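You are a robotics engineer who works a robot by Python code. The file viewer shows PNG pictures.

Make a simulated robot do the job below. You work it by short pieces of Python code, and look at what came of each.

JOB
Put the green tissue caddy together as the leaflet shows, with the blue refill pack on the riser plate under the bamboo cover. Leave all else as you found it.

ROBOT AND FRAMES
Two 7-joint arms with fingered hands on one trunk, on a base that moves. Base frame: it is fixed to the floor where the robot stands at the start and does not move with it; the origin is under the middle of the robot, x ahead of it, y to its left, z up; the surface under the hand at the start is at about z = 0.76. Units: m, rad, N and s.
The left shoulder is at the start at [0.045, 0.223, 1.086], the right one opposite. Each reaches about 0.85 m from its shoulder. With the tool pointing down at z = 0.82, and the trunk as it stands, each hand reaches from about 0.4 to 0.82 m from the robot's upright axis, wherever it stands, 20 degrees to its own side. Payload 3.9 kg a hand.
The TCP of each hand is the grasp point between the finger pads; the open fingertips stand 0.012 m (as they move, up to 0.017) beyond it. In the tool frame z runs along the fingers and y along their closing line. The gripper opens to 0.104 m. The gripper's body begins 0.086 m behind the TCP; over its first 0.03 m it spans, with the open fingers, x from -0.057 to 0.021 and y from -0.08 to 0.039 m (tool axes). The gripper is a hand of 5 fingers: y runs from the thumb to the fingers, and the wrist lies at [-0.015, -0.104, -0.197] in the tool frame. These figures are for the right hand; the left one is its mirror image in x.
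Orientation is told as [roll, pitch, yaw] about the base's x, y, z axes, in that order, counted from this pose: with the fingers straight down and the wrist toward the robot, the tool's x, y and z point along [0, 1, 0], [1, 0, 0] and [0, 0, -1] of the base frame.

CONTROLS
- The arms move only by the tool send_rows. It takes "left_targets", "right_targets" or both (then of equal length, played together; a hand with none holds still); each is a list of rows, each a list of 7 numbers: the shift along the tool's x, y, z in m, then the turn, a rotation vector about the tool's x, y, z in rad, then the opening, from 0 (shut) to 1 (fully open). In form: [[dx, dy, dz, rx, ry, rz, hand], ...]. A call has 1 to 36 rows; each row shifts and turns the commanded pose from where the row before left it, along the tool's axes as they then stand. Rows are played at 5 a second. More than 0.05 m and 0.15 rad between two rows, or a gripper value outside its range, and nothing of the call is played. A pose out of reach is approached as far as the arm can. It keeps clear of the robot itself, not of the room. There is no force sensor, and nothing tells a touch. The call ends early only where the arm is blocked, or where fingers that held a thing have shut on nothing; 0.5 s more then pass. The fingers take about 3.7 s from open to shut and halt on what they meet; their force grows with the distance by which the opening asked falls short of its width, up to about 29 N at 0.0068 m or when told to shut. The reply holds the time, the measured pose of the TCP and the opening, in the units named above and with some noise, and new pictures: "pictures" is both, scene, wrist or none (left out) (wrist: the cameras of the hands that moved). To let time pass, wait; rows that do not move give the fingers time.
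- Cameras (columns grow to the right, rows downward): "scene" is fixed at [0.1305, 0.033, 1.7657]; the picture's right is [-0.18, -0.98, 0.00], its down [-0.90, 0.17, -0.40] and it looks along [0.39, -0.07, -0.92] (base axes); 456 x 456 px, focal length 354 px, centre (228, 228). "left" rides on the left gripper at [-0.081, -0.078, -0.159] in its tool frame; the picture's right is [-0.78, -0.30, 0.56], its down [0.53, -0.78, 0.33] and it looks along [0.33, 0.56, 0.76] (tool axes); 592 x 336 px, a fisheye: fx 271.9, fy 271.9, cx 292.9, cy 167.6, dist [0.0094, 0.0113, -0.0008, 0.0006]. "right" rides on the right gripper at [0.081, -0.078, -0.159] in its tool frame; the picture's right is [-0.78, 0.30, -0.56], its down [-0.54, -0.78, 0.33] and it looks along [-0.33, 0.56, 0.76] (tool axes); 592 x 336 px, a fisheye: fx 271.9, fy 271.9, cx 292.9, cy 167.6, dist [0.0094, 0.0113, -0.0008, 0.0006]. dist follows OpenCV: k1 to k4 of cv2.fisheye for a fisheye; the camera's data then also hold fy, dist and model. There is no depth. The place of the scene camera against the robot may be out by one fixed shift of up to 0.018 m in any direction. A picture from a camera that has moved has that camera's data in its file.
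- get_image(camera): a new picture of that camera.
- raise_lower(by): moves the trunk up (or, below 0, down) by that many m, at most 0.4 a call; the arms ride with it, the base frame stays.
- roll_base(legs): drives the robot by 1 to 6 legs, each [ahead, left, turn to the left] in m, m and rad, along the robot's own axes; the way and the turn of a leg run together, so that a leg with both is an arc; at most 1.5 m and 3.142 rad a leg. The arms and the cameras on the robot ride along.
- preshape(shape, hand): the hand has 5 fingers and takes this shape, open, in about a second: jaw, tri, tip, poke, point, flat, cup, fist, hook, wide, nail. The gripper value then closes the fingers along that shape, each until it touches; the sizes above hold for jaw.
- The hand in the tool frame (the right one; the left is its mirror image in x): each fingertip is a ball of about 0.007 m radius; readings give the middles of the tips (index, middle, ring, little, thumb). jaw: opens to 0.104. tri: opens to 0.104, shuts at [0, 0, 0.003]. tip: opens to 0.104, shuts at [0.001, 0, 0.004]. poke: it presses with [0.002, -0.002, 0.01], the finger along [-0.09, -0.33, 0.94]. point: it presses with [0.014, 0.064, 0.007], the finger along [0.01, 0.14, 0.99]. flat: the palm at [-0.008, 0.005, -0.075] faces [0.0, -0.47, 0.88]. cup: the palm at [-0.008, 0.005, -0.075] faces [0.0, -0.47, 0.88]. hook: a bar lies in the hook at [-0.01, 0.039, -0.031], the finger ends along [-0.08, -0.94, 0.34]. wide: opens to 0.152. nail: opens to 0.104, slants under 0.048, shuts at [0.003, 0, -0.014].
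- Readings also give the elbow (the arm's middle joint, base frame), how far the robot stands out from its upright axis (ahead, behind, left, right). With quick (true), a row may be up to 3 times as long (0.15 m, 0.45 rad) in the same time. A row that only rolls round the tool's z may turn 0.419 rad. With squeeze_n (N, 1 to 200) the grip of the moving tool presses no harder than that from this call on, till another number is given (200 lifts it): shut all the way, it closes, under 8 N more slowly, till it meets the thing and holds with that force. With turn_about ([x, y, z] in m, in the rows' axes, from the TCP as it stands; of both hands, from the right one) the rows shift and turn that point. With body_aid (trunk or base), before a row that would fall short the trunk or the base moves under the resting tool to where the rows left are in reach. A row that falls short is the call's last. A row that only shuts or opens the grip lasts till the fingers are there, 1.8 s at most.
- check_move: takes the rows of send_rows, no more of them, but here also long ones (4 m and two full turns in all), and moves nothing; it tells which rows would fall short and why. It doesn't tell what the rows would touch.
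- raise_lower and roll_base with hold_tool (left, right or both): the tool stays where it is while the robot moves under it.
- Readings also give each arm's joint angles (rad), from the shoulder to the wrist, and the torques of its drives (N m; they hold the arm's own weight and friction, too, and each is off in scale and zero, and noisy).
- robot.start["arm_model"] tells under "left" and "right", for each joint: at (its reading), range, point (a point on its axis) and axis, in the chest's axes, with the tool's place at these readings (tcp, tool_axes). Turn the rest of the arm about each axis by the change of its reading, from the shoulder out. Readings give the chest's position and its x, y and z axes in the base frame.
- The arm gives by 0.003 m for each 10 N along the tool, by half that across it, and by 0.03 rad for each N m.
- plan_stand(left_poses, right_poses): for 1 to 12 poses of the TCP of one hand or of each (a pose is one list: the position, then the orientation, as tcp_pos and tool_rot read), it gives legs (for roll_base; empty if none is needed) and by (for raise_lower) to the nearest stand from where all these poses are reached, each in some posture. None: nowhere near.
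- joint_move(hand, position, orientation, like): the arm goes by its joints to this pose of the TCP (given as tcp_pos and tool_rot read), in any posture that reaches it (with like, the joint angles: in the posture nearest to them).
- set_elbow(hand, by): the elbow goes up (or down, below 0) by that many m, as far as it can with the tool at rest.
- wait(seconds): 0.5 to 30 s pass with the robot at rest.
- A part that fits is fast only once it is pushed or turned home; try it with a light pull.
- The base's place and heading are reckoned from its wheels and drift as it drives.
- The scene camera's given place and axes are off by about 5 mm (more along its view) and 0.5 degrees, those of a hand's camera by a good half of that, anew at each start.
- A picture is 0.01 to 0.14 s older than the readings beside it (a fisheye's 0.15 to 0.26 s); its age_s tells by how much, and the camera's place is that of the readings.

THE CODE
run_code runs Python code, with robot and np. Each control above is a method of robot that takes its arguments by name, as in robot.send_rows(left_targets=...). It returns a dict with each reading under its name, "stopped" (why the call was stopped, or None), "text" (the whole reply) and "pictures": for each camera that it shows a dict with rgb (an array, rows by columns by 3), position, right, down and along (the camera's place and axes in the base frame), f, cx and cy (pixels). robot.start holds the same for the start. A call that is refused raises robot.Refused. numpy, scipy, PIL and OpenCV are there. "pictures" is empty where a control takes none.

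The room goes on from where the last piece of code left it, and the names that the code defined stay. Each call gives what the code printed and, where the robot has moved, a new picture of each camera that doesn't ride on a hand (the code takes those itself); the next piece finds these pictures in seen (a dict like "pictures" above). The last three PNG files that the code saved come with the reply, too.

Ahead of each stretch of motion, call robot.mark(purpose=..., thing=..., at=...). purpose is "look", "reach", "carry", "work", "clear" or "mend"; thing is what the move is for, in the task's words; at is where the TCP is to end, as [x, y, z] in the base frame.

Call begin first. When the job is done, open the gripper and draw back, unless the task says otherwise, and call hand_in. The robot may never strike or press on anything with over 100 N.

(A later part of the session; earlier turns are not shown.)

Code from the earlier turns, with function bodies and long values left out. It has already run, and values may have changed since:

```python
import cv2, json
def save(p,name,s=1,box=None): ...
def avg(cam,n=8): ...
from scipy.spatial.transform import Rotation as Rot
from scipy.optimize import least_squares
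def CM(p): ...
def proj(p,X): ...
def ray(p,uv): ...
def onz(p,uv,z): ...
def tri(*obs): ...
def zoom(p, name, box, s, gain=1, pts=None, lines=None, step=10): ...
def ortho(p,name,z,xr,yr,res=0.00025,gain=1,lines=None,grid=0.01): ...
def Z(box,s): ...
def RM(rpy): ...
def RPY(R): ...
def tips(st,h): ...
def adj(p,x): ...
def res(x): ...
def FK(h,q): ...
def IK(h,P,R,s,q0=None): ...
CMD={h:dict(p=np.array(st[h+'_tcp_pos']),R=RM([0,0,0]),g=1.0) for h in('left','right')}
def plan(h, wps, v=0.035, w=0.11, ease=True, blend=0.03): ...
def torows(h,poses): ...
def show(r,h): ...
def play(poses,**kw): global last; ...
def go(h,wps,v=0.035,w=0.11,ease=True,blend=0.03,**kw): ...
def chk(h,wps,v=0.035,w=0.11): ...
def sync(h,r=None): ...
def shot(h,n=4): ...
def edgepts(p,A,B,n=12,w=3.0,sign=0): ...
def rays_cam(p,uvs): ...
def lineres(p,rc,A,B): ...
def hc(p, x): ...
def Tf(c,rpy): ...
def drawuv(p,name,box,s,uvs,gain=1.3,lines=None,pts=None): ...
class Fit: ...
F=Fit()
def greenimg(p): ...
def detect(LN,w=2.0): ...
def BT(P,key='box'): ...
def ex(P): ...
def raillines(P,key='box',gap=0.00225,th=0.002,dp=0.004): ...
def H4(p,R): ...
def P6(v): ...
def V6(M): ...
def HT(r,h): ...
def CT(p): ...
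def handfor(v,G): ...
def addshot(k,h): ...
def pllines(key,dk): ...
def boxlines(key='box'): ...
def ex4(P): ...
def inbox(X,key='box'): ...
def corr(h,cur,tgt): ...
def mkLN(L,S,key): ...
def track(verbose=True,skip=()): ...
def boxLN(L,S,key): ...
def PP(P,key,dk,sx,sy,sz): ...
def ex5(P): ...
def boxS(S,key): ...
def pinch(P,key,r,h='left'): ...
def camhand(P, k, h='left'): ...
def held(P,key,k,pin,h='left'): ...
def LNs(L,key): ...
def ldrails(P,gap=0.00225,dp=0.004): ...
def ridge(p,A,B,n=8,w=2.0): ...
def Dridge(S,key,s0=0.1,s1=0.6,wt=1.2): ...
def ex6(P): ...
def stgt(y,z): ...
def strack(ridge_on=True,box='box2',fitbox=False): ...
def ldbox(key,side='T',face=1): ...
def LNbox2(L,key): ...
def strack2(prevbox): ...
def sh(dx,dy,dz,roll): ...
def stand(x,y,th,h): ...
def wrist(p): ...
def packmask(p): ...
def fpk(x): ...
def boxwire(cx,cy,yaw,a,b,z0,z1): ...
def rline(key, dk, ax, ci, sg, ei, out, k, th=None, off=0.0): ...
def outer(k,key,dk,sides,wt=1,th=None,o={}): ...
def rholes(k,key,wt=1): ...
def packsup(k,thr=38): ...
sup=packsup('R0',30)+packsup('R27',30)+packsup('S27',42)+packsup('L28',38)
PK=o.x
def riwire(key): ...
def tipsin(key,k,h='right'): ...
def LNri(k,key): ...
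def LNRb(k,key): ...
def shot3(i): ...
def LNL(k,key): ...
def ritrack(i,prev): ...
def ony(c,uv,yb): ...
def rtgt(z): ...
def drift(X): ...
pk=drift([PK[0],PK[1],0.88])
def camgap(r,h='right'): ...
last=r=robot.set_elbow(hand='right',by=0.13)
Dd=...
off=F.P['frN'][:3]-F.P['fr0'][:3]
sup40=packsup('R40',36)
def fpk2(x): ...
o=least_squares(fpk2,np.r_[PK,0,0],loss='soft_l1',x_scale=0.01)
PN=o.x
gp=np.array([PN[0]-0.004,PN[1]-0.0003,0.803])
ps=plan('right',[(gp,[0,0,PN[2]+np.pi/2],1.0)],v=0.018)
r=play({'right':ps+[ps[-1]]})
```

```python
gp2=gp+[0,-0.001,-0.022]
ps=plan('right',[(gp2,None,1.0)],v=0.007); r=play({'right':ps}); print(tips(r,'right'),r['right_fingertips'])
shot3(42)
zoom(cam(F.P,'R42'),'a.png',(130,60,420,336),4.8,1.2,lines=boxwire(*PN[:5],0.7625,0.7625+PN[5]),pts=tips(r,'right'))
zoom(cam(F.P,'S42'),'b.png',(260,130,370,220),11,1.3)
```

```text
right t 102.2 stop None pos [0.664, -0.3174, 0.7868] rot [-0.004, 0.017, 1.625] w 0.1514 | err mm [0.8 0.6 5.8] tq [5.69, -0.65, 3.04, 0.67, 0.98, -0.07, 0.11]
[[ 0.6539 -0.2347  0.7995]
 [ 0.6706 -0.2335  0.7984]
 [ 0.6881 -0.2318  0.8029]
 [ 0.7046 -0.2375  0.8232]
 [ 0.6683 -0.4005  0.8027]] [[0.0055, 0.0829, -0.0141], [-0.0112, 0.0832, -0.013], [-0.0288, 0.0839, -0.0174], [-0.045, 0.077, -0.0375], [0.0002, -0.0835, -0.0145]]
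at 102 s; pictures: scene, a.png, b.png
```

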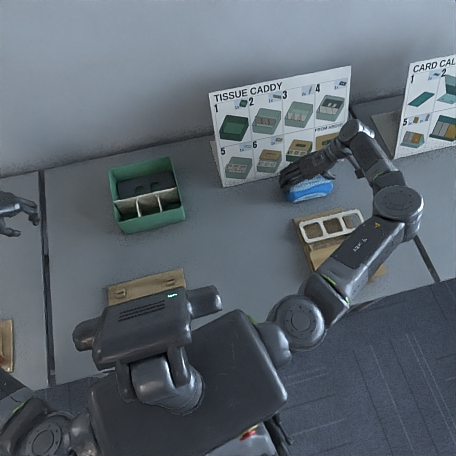

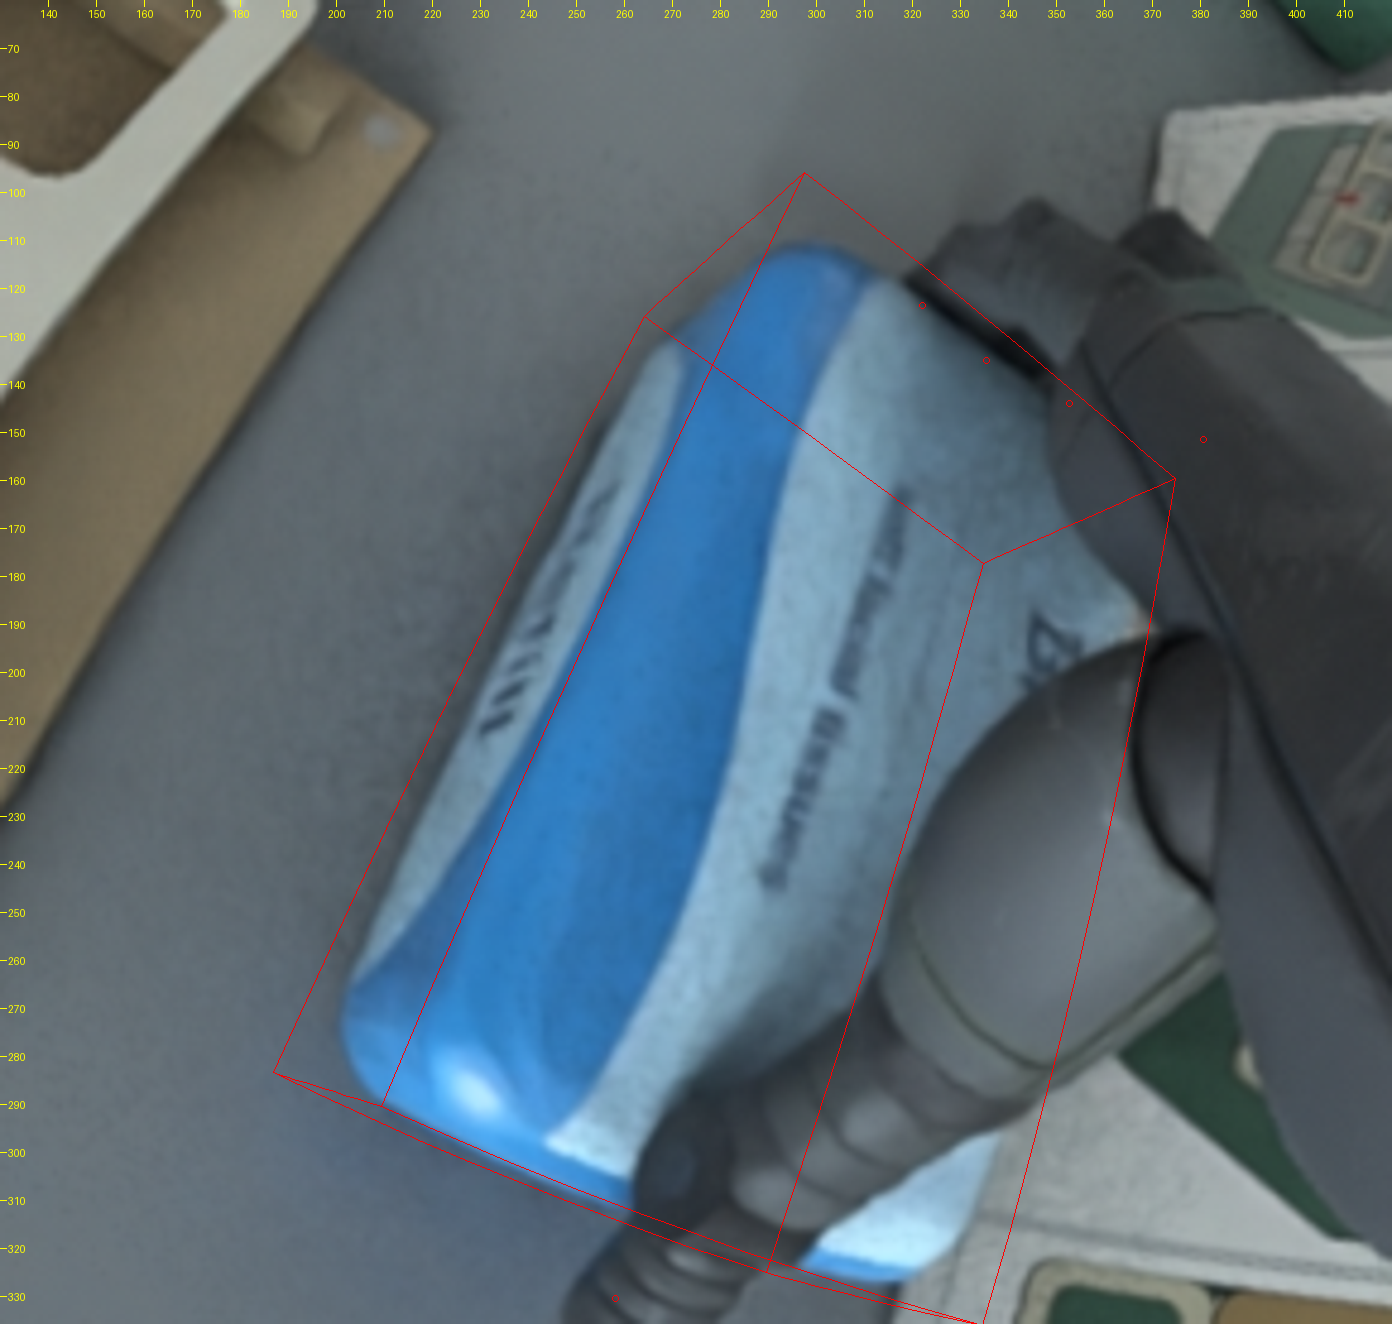

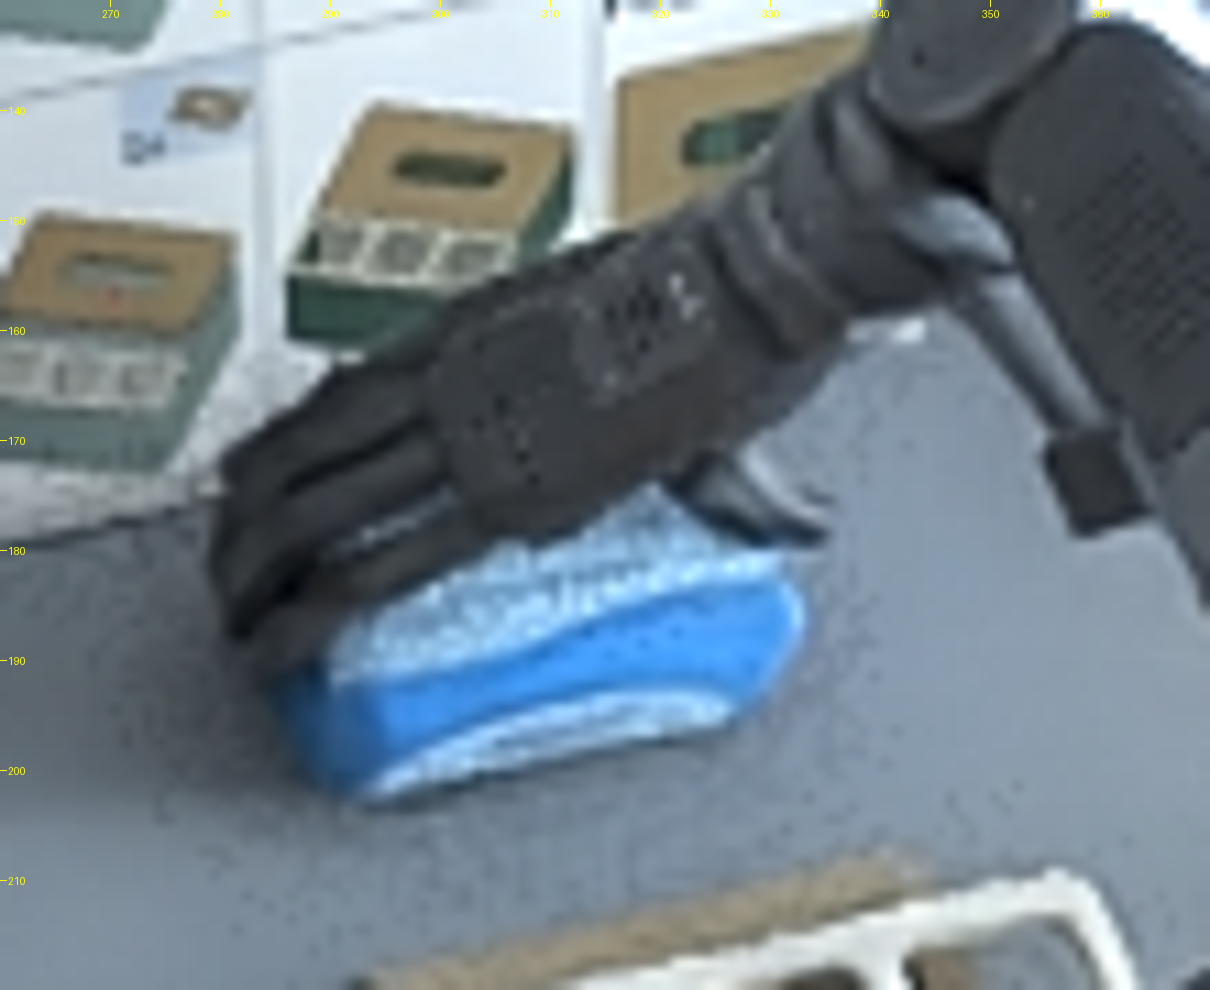

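```python
p=CMD['right']['p']+[0,0,0.004];R=CMD['right']['R']
r=play({'right':[(p,R,0.95),(p,R,0.75)]},squeeze_n=9); print(r['right_fingertips'])
shot3(43)
robot.mark(purpose='carry',thing='blue refill pack',at=[0.744,0.185,0.806])
ps=plan('right',[(p+[-0.004,0,0.04],None,None)],v=0.009); r=play({'right':ps}); print(r['right_fingertips'])
shot3(44)
zoom(cam(F.P,'R43'),'c.png',(130,60,420,336),3.5,1.2)
zoom(cam(F.P,'R44'),'a.png',(130,60,420,336),3.5,1.2)
zoom(cam(F.P,'S44'),'b.png',(260,130,370,220),9,1.3)
```

```text
right t 103.2 stop None pos [0.6647, -0.3181, 0.7903] rot [-0.002, 0.013, 1.625] w 0.1458 | err mm [ 1.5 -0.1  5.3] tq [6.38, -0.85, 3.39, 0.21, 0.67, -0.14, 0.1]
[[0.0058, 0.0777, -0.0106], [-0.0107, 0.0777, -0.0113], [-0.0276, 0.0766, -0.011], [-0.0441, 0.0714, -0.0302], [0.0006, -0.0788, -0.011]]
right t 104.9 stop stopped in row 6 (right hand): the held thing left the tool; the commanded pose is now the measured one pos [0.6581, -0.3191, 0.8263] rot [0.002, 0.002, 1.628] w 0.1249 | err mm [-1.1 -1.1  1.3] tq [8.13, -1.86, 5.01, -0.04, 1.26, -0.27, 0.14]
t: 104.9
left_tcp_pos: [0.5888, 0.4658, 0.9616]
left_tool_rot: [-0.003, 0.001, -0.918]
left_gripper_width: 0.0311
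left_shape: tri
left_fingertips: [[-0.0084, 0.0222, 0.0037], [0.0087, 0.0211, 0.004], [0.0252, -0.0069, -0.0557], [0.0363, -0.0083, -0.0617], [-0.0001, -0.0232, 0.0027]]
left_joint angles: [1.286, 0.653, -0.59, 1.414, 1.485, -1.672, -0.609]
left_joint torques: [10.96, 3.42, 7.09, 1.95, 0.4, 0.59, 0.03]
left_elbow: [0.2812, 0.58, 0.9945]
right_tcp_pos: [0.6581, -0.3191, 0.8263]
right_tool_rot: [0.002, 0.002, 1.628]
right_gripper_width: 0.1249
right_shape: wide
right_fingertips: [[0.006, 0.0689, -0.0039], [-0.0116, 0.071, -0.0026], [-0.0285, 0.0672, -0.0039], [-0.0426, 0.0638, -0.024], [0.0002, -0.0681, -0.0031]]
right_joint angles: [1.847, 1.382, -1.995, 1.068, 2.375, -1.456, -1.794]
right_joint torques: [8.13, -1.86, 5.01, -0.04, 1.26, -0.27, 0.14]
right_elbow: [0.3838, -0.3849, 1.0918]
right joints allow a turn about the tool's z of: [4.363, -1.396]
trunk travel left (down, up): [-0.207, 0.185]
robot x, y, heading: [0.1122, 0.0987, 0.281]
stands out: [0.627, 0.412, 0.49, 0.721]
chest position: [0.1192, 0.1008, 1.0892]
chest axes: [[0.9527, 0.2775, -0.1241], [-0.2795, 0.9601, 0.0013], [0.1195, 0.0335, 0.9923]]
stopped in row 6 (right hand): the held thing left the tool; the commanded pose is now the measured one
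[[0.006, 0.0689, -0.0039], [-0.0116, 0.071, -0.0026], [-0.0285, 0.0672, -0.0039], [-0.0426, 0.0638, -0.024], [0.0002, -0.0681, -0.0031]]
at 105 s; pictures: scene, c.png, a.png, b.png
```

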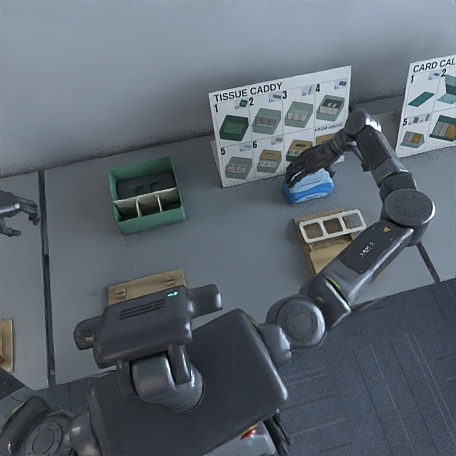

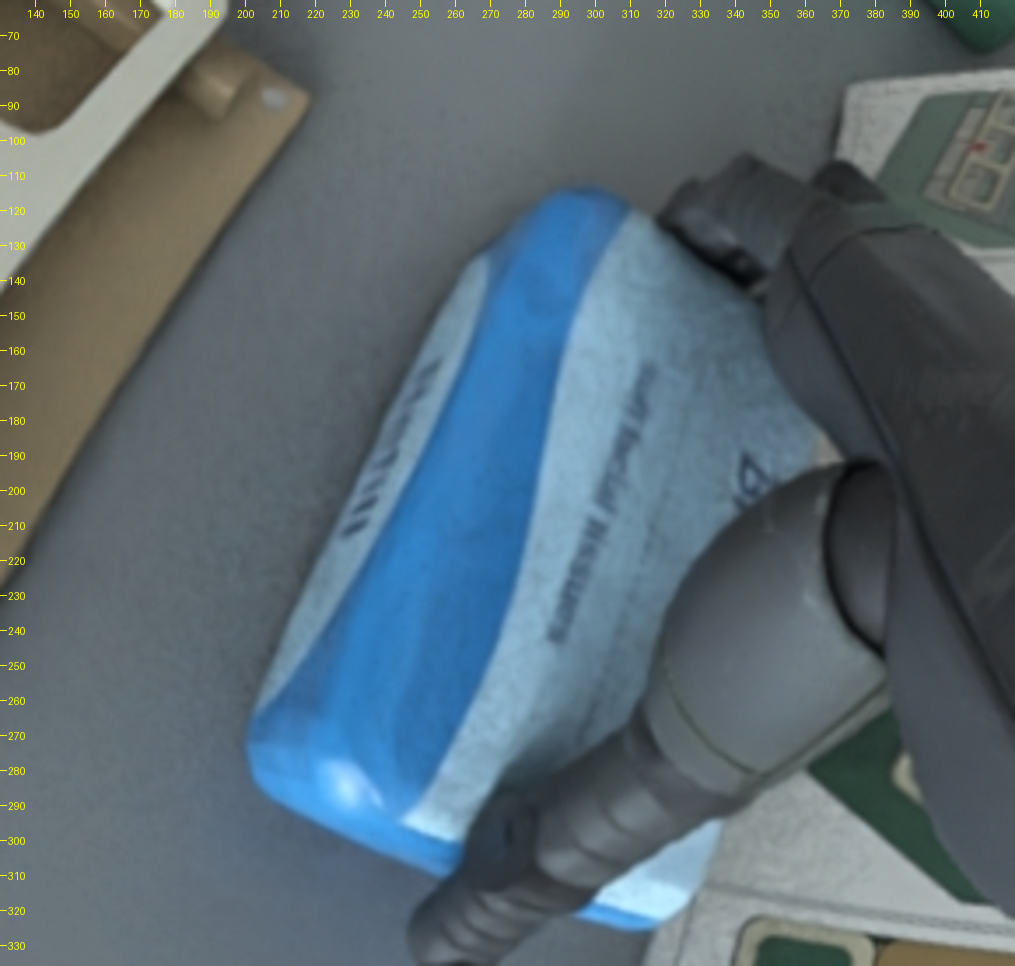

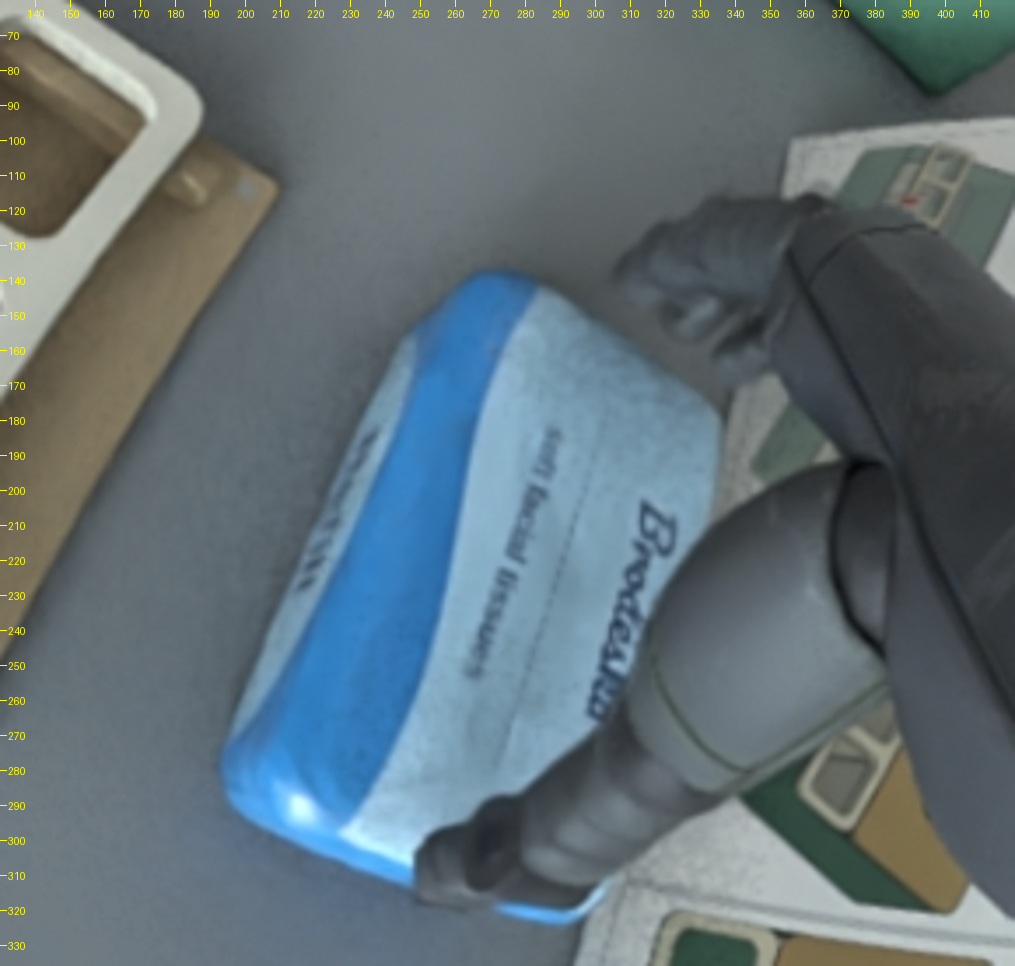

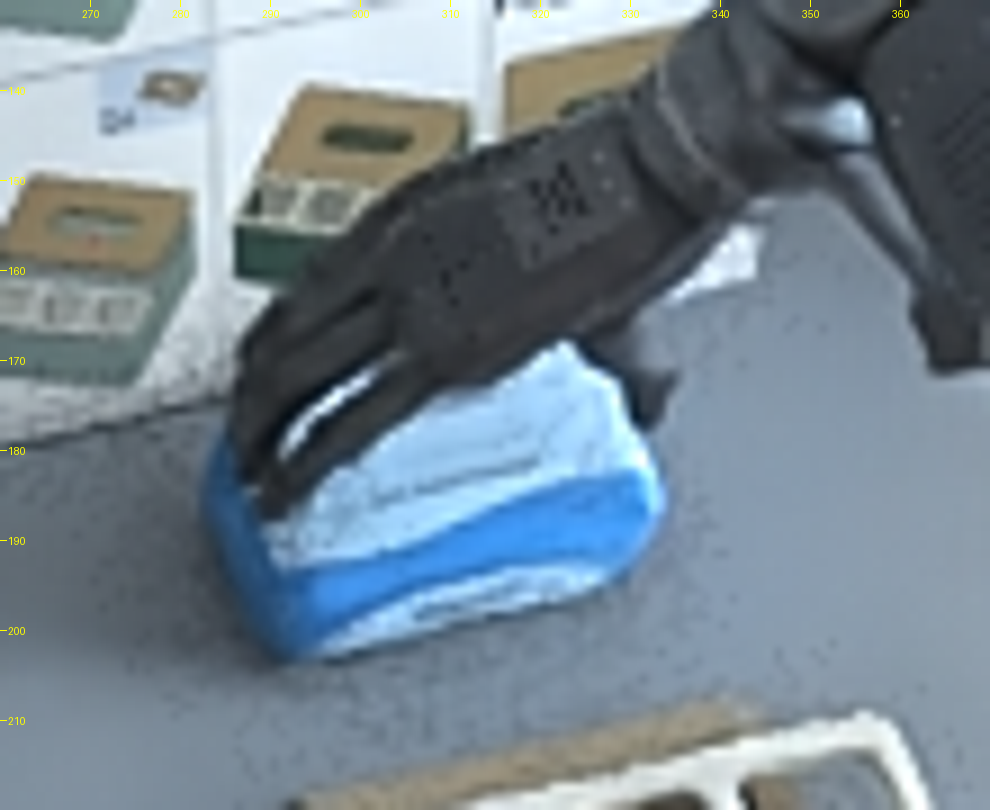

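```python
sync('right'); CMD['right']['g']=0.8
robot.mark(purpose='mend',thing='blue refill pack',at=[0.668,-0.336,0.803])
p=CMD['right']['p']
wps=[(p+[0,0,0.014],[0,0,1.5],0.76),([0.667,-0.336,0.845],[0,0,0.055],0.68)]
t=chk('right',wps,w=0.13)
if t.startswith('every'):
    r=go('right',wps,w=0.135,blend=0.01); print(r['right_elbow'],r['right_joint angles'])
    last=r=robot.preshape(shape='jaw',hand='right'); CMD['right']['g']=1.0; print(r['right_fingertips'])
    shot3(45)
    def packsup(k,thr=38,seed=None,skip=None):
        c=cam(F.P,k); a=np.asarray(c['rgb']).astype(float); m=(((a[...,2]-a[...,0])>thr)&(a[...,2]>70)).astype('uint8'); m=cv2.morphologyEx(m,cv2.MORPH_OPEN,np.ones((3,3))); n,lab,stt,_=cv2.connectedComponentsWithStats(m); m=(lab==1+stt[1:,4].argmax()); pts=np.argwhere(m)[:,::-1]+0.5; out=[]; uvs=[]
        for an in np.linspace(0,2*np.pi,36,endpoint=False):
            d=np.array([np.cos(an),np.sin(an)]); uv=pts[(pts@d).argmax()]+0.3*d
            if skip and skip(uv): continue
            n=np.cross(ray(c,uv),ray(c,uv+[-d[1],d[0]])); n/=np.linalg.norm(n)
            if n@ray(c,uv+d)<0: n=-n
            out.append((n,n@c['position'])); uvs.append(uv)
        return out,uvs
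    s44,u44=packsup('R44',34,skip=lambda uv:uv[1]>305 and uv[0]>240)
    def fpk3(x):
        R=Rot.from_euler('z',x[2]).as_matrix(); h=np.array([PN[3],PN[4],PN[5]/2]); c=np.array([x[0],x[1],0.7625+PN[5]/2])
        return [(n@c+np.abs(n@R)@(h-PN[6])+PN[6]-d)*1000 for n,d in s44]
    o=least_squares(fpk3,PN[:3],loss='soft_l1',x_scale=0.01); print(o.x,np.std(o.fun)); PN[:3]=o.x
    zoom(cam(F.P,'R45'),'a.png',(150,60,450,336),4.6,1.2,lines=boxwire(*PN[:5],0.7625,0.7625+PN[5]),pts=tips(r,'right'))
```

```text
every row is in reach
right fingertips at the last pose, as now bent (base frame): [[0.733, -0.326, 0.845], [0.735, -0.342, 0.844], [0.734, -0.36, 0.847], [0.731, -0.375, 0.867], [0.6, -0.339, 0.846]]
right t 108.3 stop None pos [0.6663, -0.3346, 0.8442] rot [0.004, 0.0, 0.055] w 0.1039 | err mm [-0.7  1.4 -0.8] tq [3.32, -0.86, 6.33, 1.02, -0.21, 0.45, 0.09]
[0.2682, -0.4253, 1.0759] [1.773, 1.763, -1.756, 1.778, 1.337, -0.841, 0.332]
[[0.0067, 0.0584, 0.0027], [-0.0109, 0.0597, 0.0042], [-0.027, 0.06, 0.0007], [-0.042, 0.054, -0.0182], [0.0007, -0.0587, 0.0016]]
[ 0.665  -0.3193  0.0581] 5.633412462882426
at 111 s; pictures: scene, a.png
```

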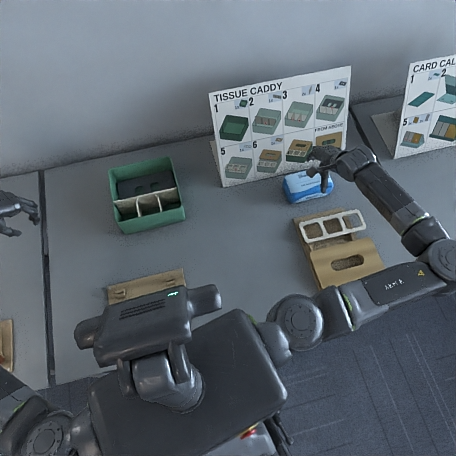

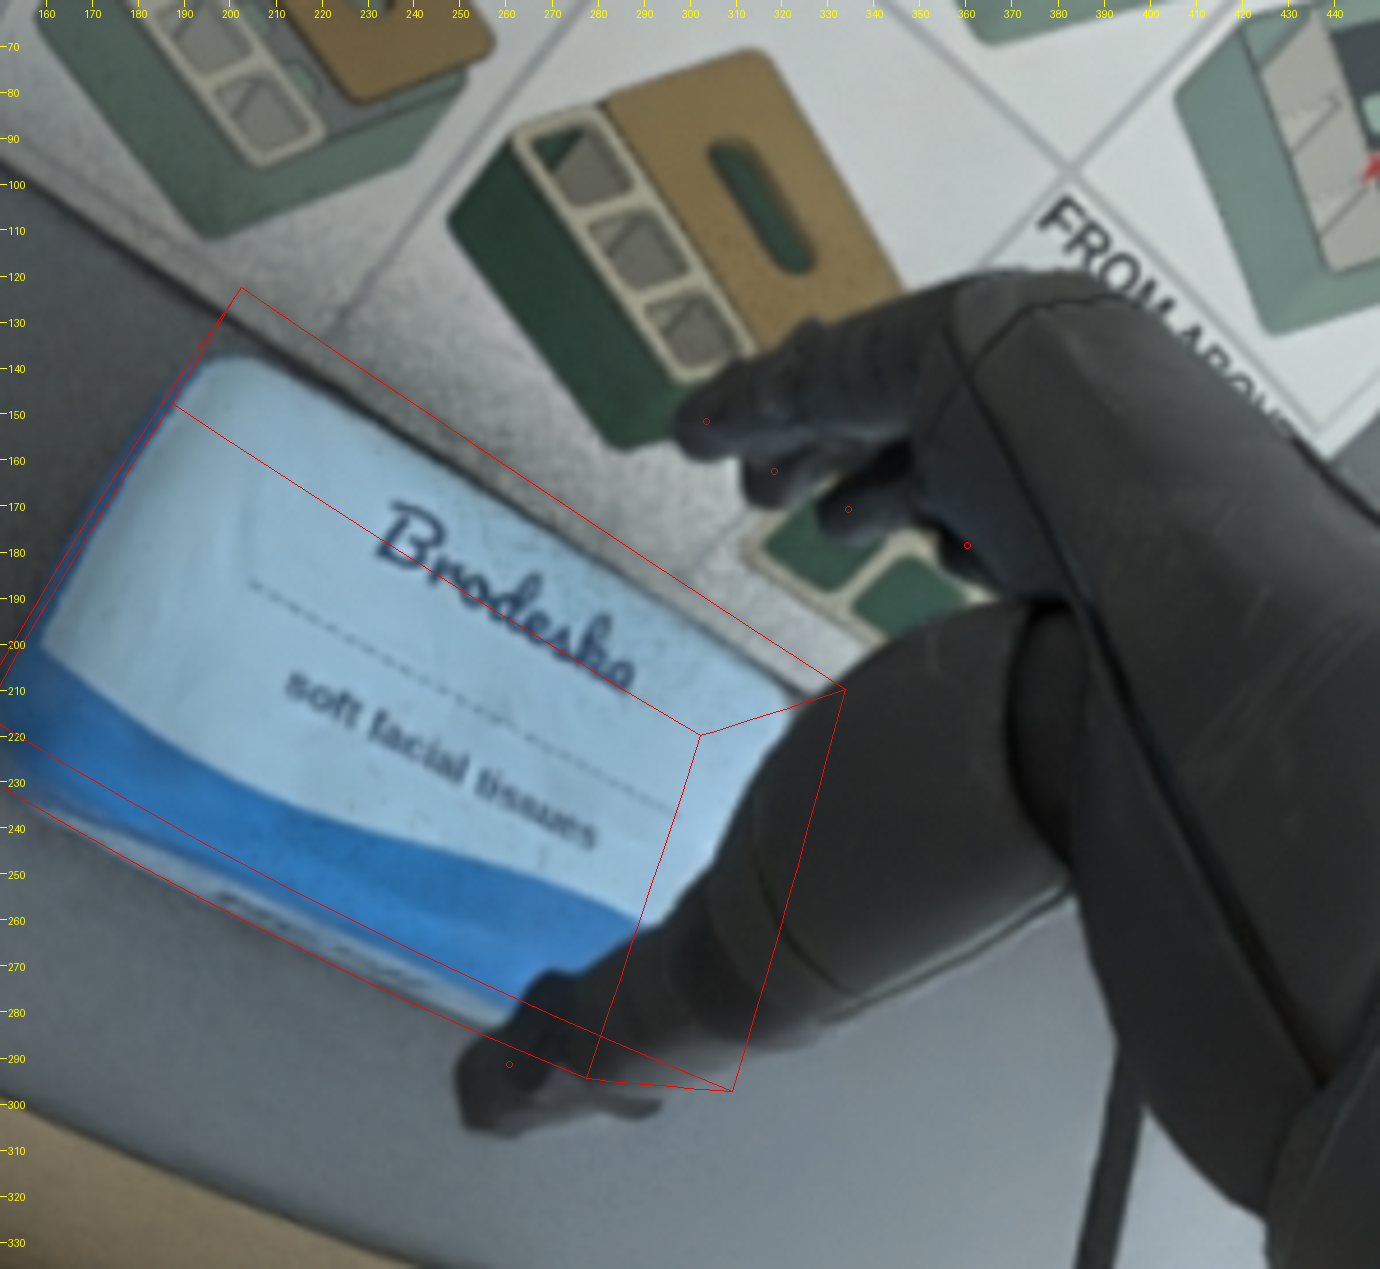

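```python
shot3(46)
from PIL import Image
for k in ['R46','L46','S46']:
    c=IM[k]
    Image.fromarray(c['rgb']).resize((c['rgb'].shape[1]*2,c['rgb'].shape[0]*2),Image.BICUBIC).save(k+'.png')
print(CMD['right']); print(last.keys())
import inspect
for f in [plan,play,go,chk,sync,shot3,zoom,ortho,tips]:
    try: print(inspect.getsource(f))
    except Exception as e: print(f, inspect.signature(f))
```

```text
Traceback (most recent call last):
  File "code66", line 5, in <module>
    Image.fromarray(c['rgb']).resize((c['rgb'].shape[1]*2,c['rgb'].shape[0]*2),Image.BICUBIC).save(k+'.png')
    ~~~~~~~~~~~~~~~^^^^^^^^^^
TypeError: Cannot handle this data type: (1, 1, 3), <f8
at 114 s; pictures: none, as the robot has not moved
```

```python
for k in ['R46','L46','S46']:
    c=IM[k]; a=np.clip(c['rgb'],0,255).astype(np.uint8)
    print(k,c['rgb'].max())
    Image.fromarray(a).resize((a.shape[1]*2,a.shape[0]*2),Image.BICUBIC).save(k+'.png')
print(CMD['right']); print(last.keys())
```

```text
R46 231.75
L46 249.0
S46 255.0
{'p': array([ 0.667, -0.336,  0.845]), 'R': array([[-0.055 ,  0.9985,  0.    ],
       [ 0.9985,  0.055 ,  0.    ],
       [ 0.    ,  0.    , -1.    ]]), 'g': 1.0}
dict_keys(['stopped', 'text', 't', 'left_tcp_pos', 'left_tool_rot', 'left_gripper_width', 'left_shape', 'left_fingertips', 'left_joint angles', 'left_joint torques', 'left_elbow', 'right_tcp_pos', 'right_tool_rot', 'right_gripper_width', 'right_shape', 'right_fingertips', 'right_joint angles', 'right_joint torques', 'right_elbow', 'trunk travel left (down, up)', 'robot x, y, heading', 'stands out', 'chest position', 'chest axes', 'pictures'])
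at 114 s; pictures: R46.png, L46.png, S46.png
```

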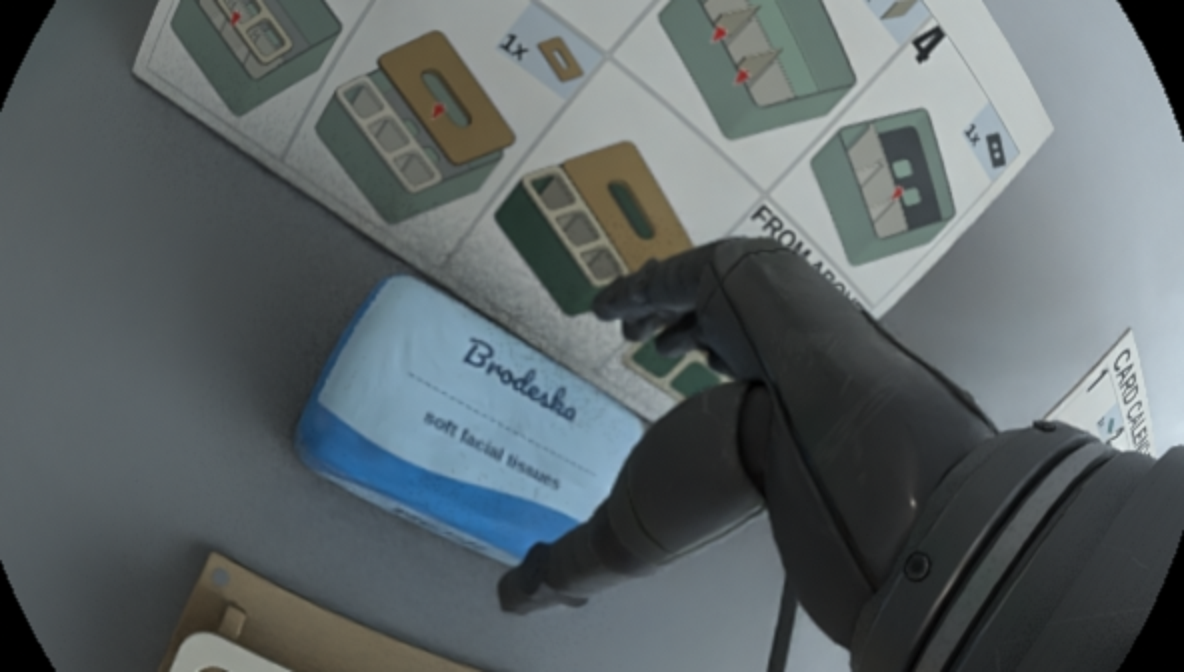

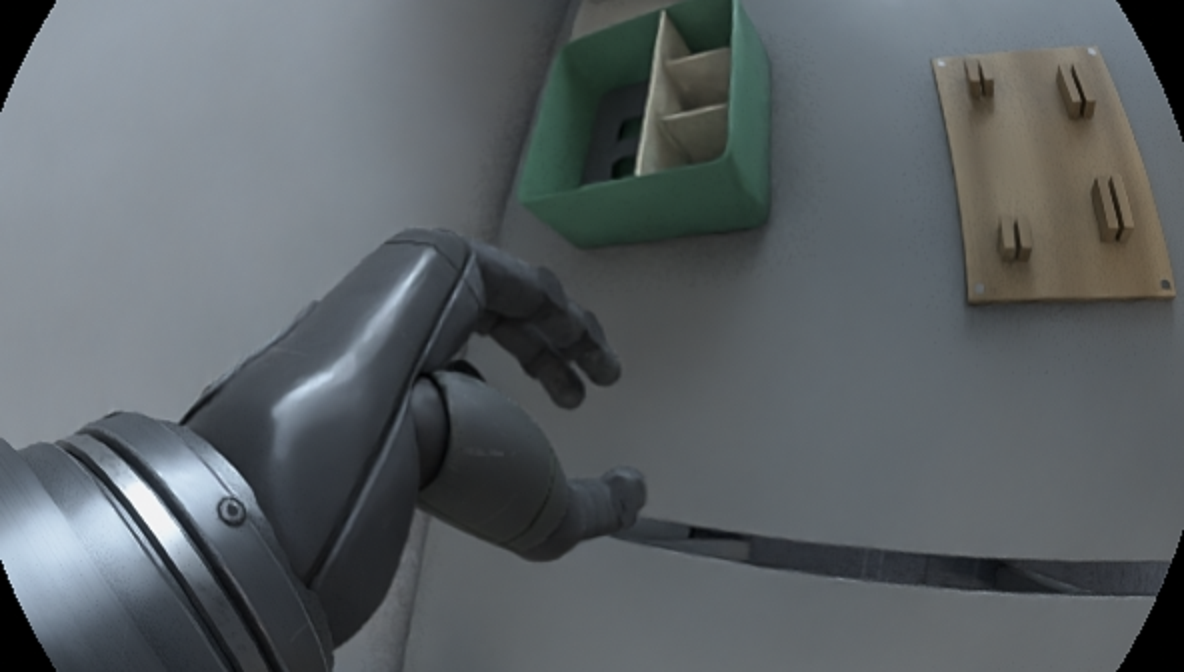

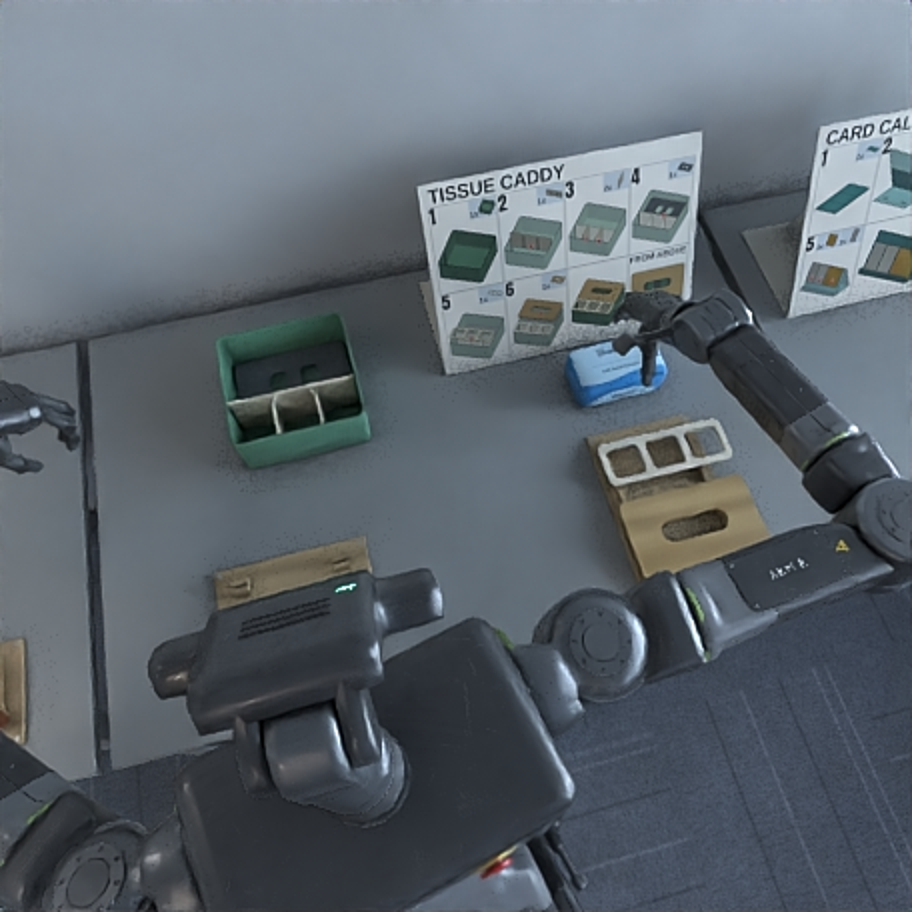

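```python
print(PN)
c=cam(F.P,'R46')
zoom(c,'a.png',(120,110,380,320),4,lines=boxwire(0.665,-0.318,0.058,0.044,0.073,0.7625,0.815))
zoom(cam(F.P,'S46'),'b.png',(270,150,350,220),10,lines=boxwire(0.665,-0.318,0.058,0.044,0.073,0.7625,0.815))
print(tips(last,'right'))
```

```text
[ 0.665  -0.3193  0.0581  0.0439  0.0731  0.0526  0.0164  0.0035  0.0013]
[[ 0.7242 -0.3249  0.8414]
 [ 0.7265 -0.3424  0.8399]
 [ 0.7277 -0.3585  0.8433]
 [ 0.7225 -0.3738  0.8621]
 [ 0.6076 -0.3373  0.8425]]
at 114 s; pictures: a.png, b.png
```

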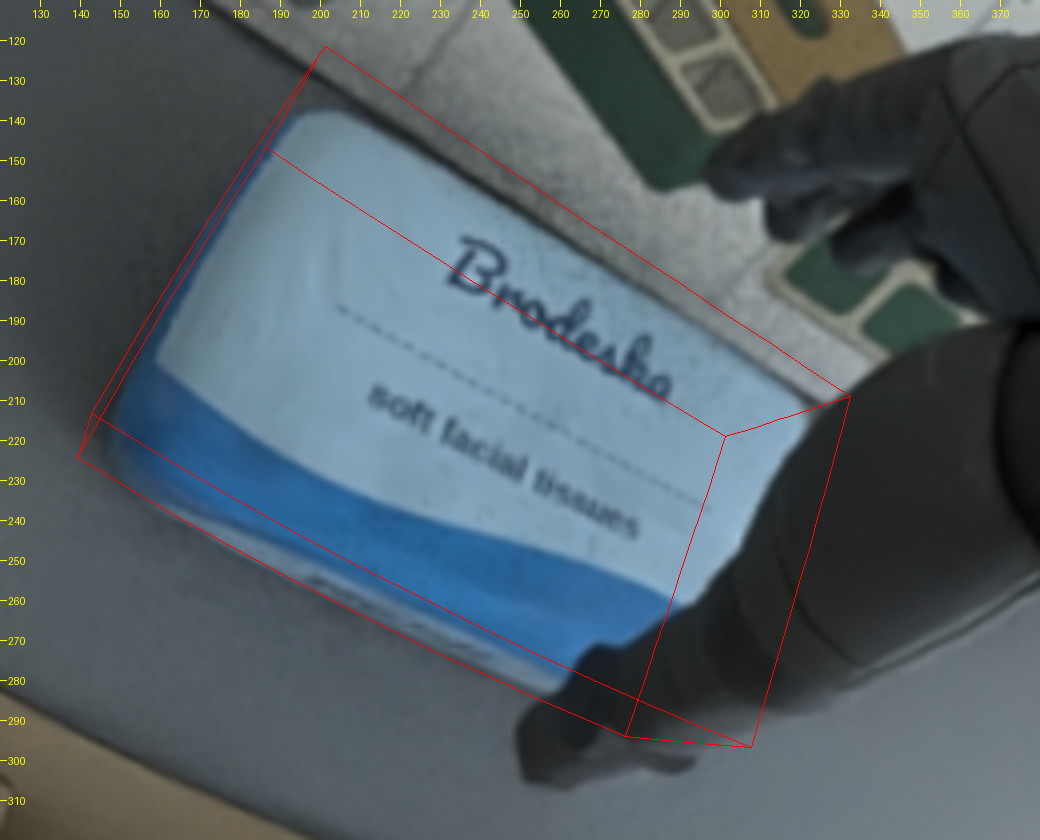

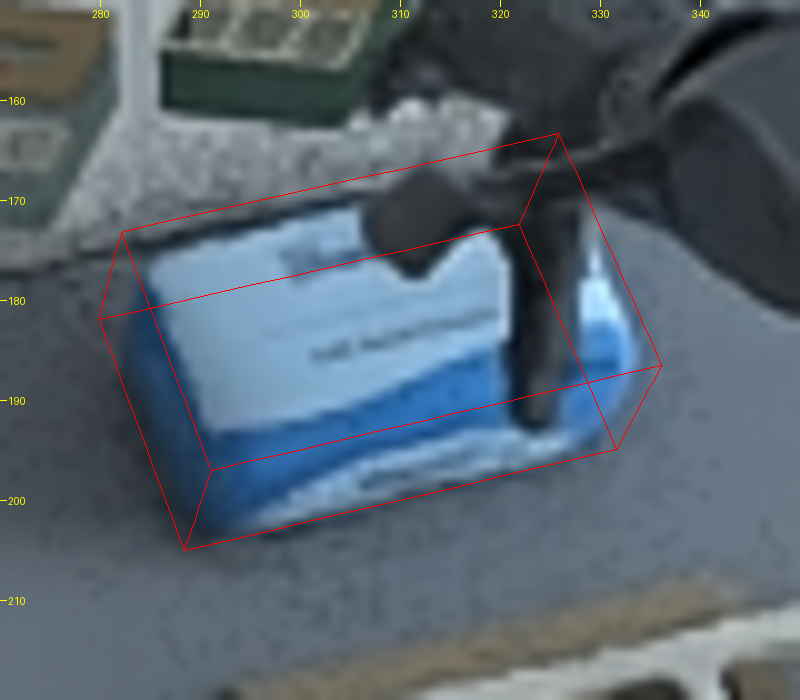

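```python
robot.mark(purpose='reach',thing='blue refill pack',at=[0.6655,-0.338,0.802])
r=go('right',[([0.6655,-0.338,0.802],[0,0,0.058],1.0)],v=0.02)
p=CMD['right']
r=play({'right':[(p['p'],p['R'],0.72)]*2},squeeze_n=9)
print(tips(r,'right')); print(r['right_fingertips'])
shot3(47)
zoom(cam(F.P,'R47'),'a.png',(90,90,400,336),3.5)
zoom(cam(F.P,'S47'),'b.png',(270,140,370,220),9)
```

```text
right t 115.6 stop None pos [0.6665, -0.3364, 0.8018] rot [0.004, 0.0, 0.055] w 0.0966 | err mm [ 1.   1.6 -0.2] tq [3.6, -0.9, 6.49, 1.14, -0.26, 0.46, 0.2]
right t 117.1 stop None pos [0.6665, -0.3363, 0.802] rot [0.004, 0.0, 0.055] w 0.0785 | err mm [1.  1.7 0. ] tq [4.12, -1.47, 6.24, 1.23, -0.14, 0.6, 0.09]
[[ 0.7108 -0.328   0.7981]
 [ 0.7133 -0.3457  0.7975]
 [ 0.714  -0.3611  0.802 ]
 [ 0.7118 -0.3763  0.8146]
 [ 0.6197 -0.339   0.7996]]
[[0.0058, 0.0447, 0.0039], [-0.012, 0.0462, 0.0045], [-0.0274, 0.0461, -0.0001], [-0.0424, 0.043, -0.0128], [-0.0001, -0.0469, 0.0024]]
at 117 s; pictures: scene, a.png, b.png
```

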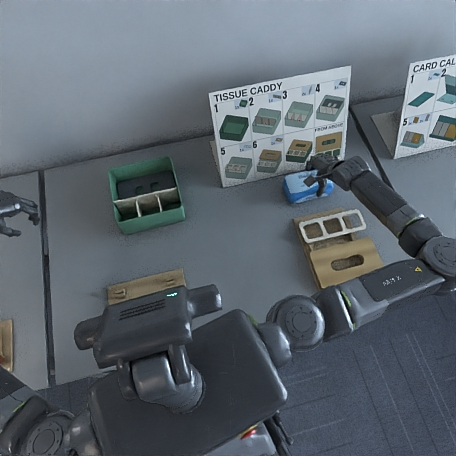

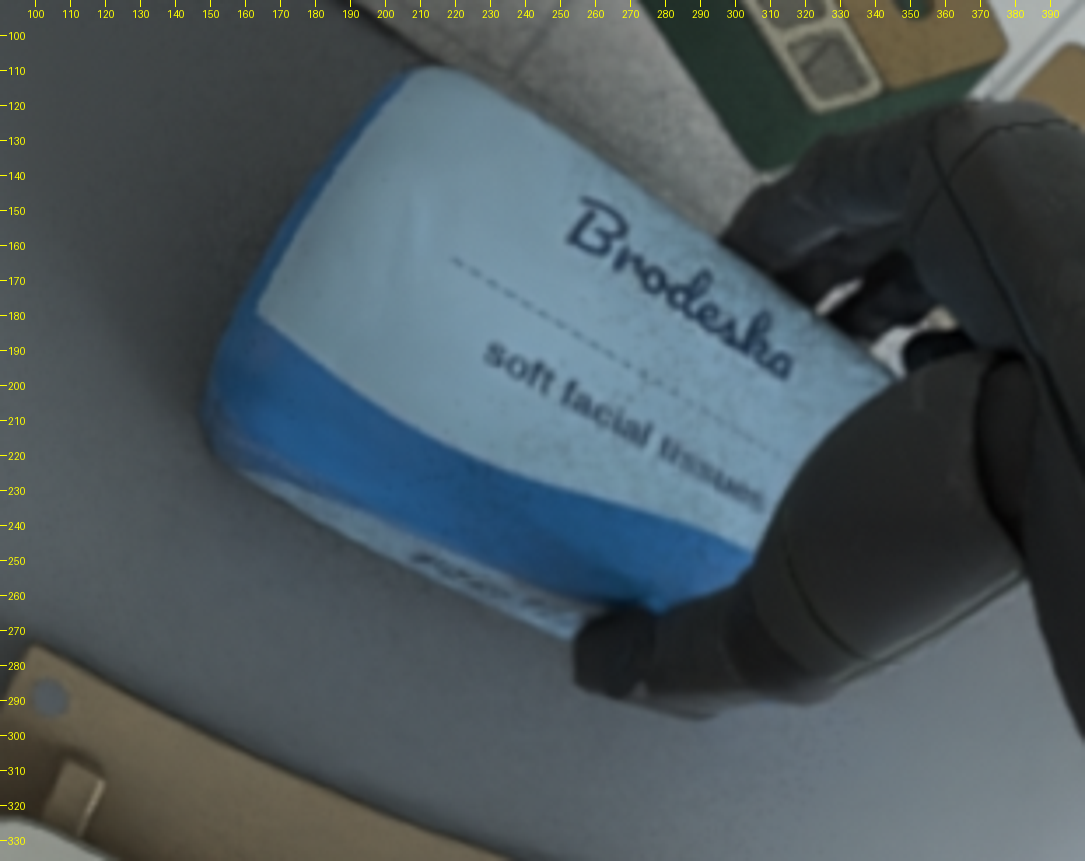

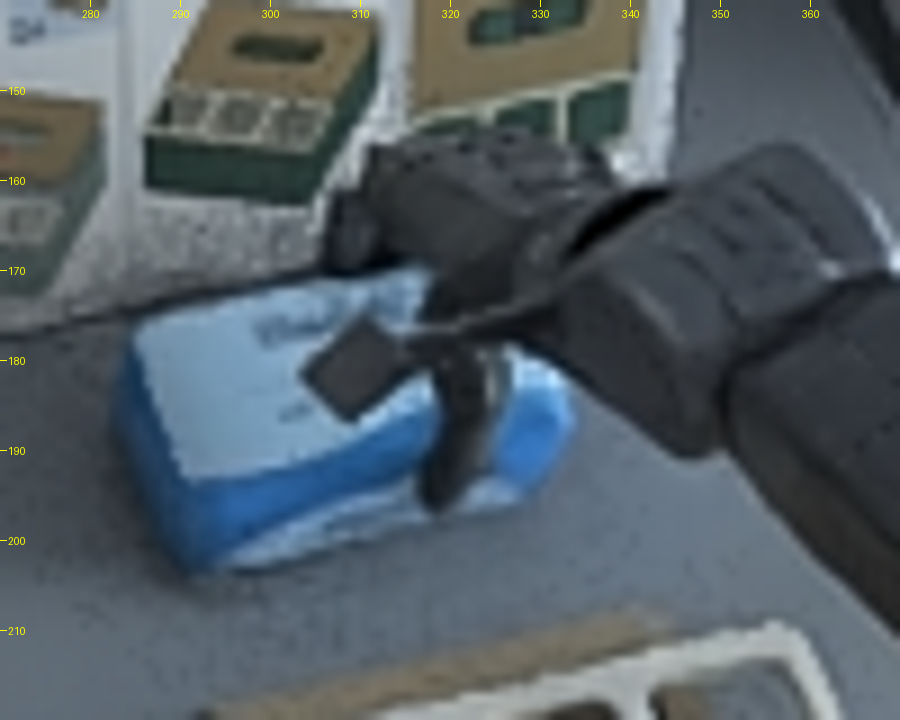

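```python
p=CMD['right']
r=play({'right':[(p['p'],p['R'],0.6)]},squeeze_n=9)
print(r['right_fingertips'])
if r['right_gripper_width']>0.072:
    robot.mark(purpose='carry',thing='blue refill pack',at=[0.747,0.17,0.86])
    r=go('right',[([0.664,-0.338,0.82],None,None),([0.65,-0.33,0.86],None,None)],v=0.016)
    print(r['right_fingertips'])
shot3(48)
zoom(cam(F.P,'R48'),'a.png',(90,90,400,336),3.5)
zoom(cam(F.P,'S48'),'b.png',(270,140,370,220),9)
```

```text
right t 117.6 stop None pos [0.6665, -0.3362, 0.8019] rot [0.004, 0.0, 0.055] w 0.0776 | err mm [ 1.   1.8 -0.1] tq [3.76, -1.12, 6.35, 1.07, -0.2, 0.6, 0.16]
[[0.0057, 0.0466, 0.0043], [-0.012, 0.0462, 0.0045], [-0.0284, 0.0472, 0.0002], [-0.0419, 0.0421, -0.0128], [0.0006, -0.0457, 0.0031]]
right t 119.3 stop None pos [0.6497, -0.3293, 0.8595] rot [0.004, 0.0, 0.055] w 0.0776 | err mm [-0.3  0.7 -0.5] tq [3.4, -1.96, 6.68, 1.16, -0.07, 0.54, 0.17]
[[0.0046, 0.0461, 0.0046], [-0.012, 0.0462, 0.0045], [-0.0284, 0.0472, 0.0002], [-0.0419, 0.0421, -0.0128], [0.0006, -0.0457, 0.0031]]
at 119 s; pictures: scene, a.png, b.png
```

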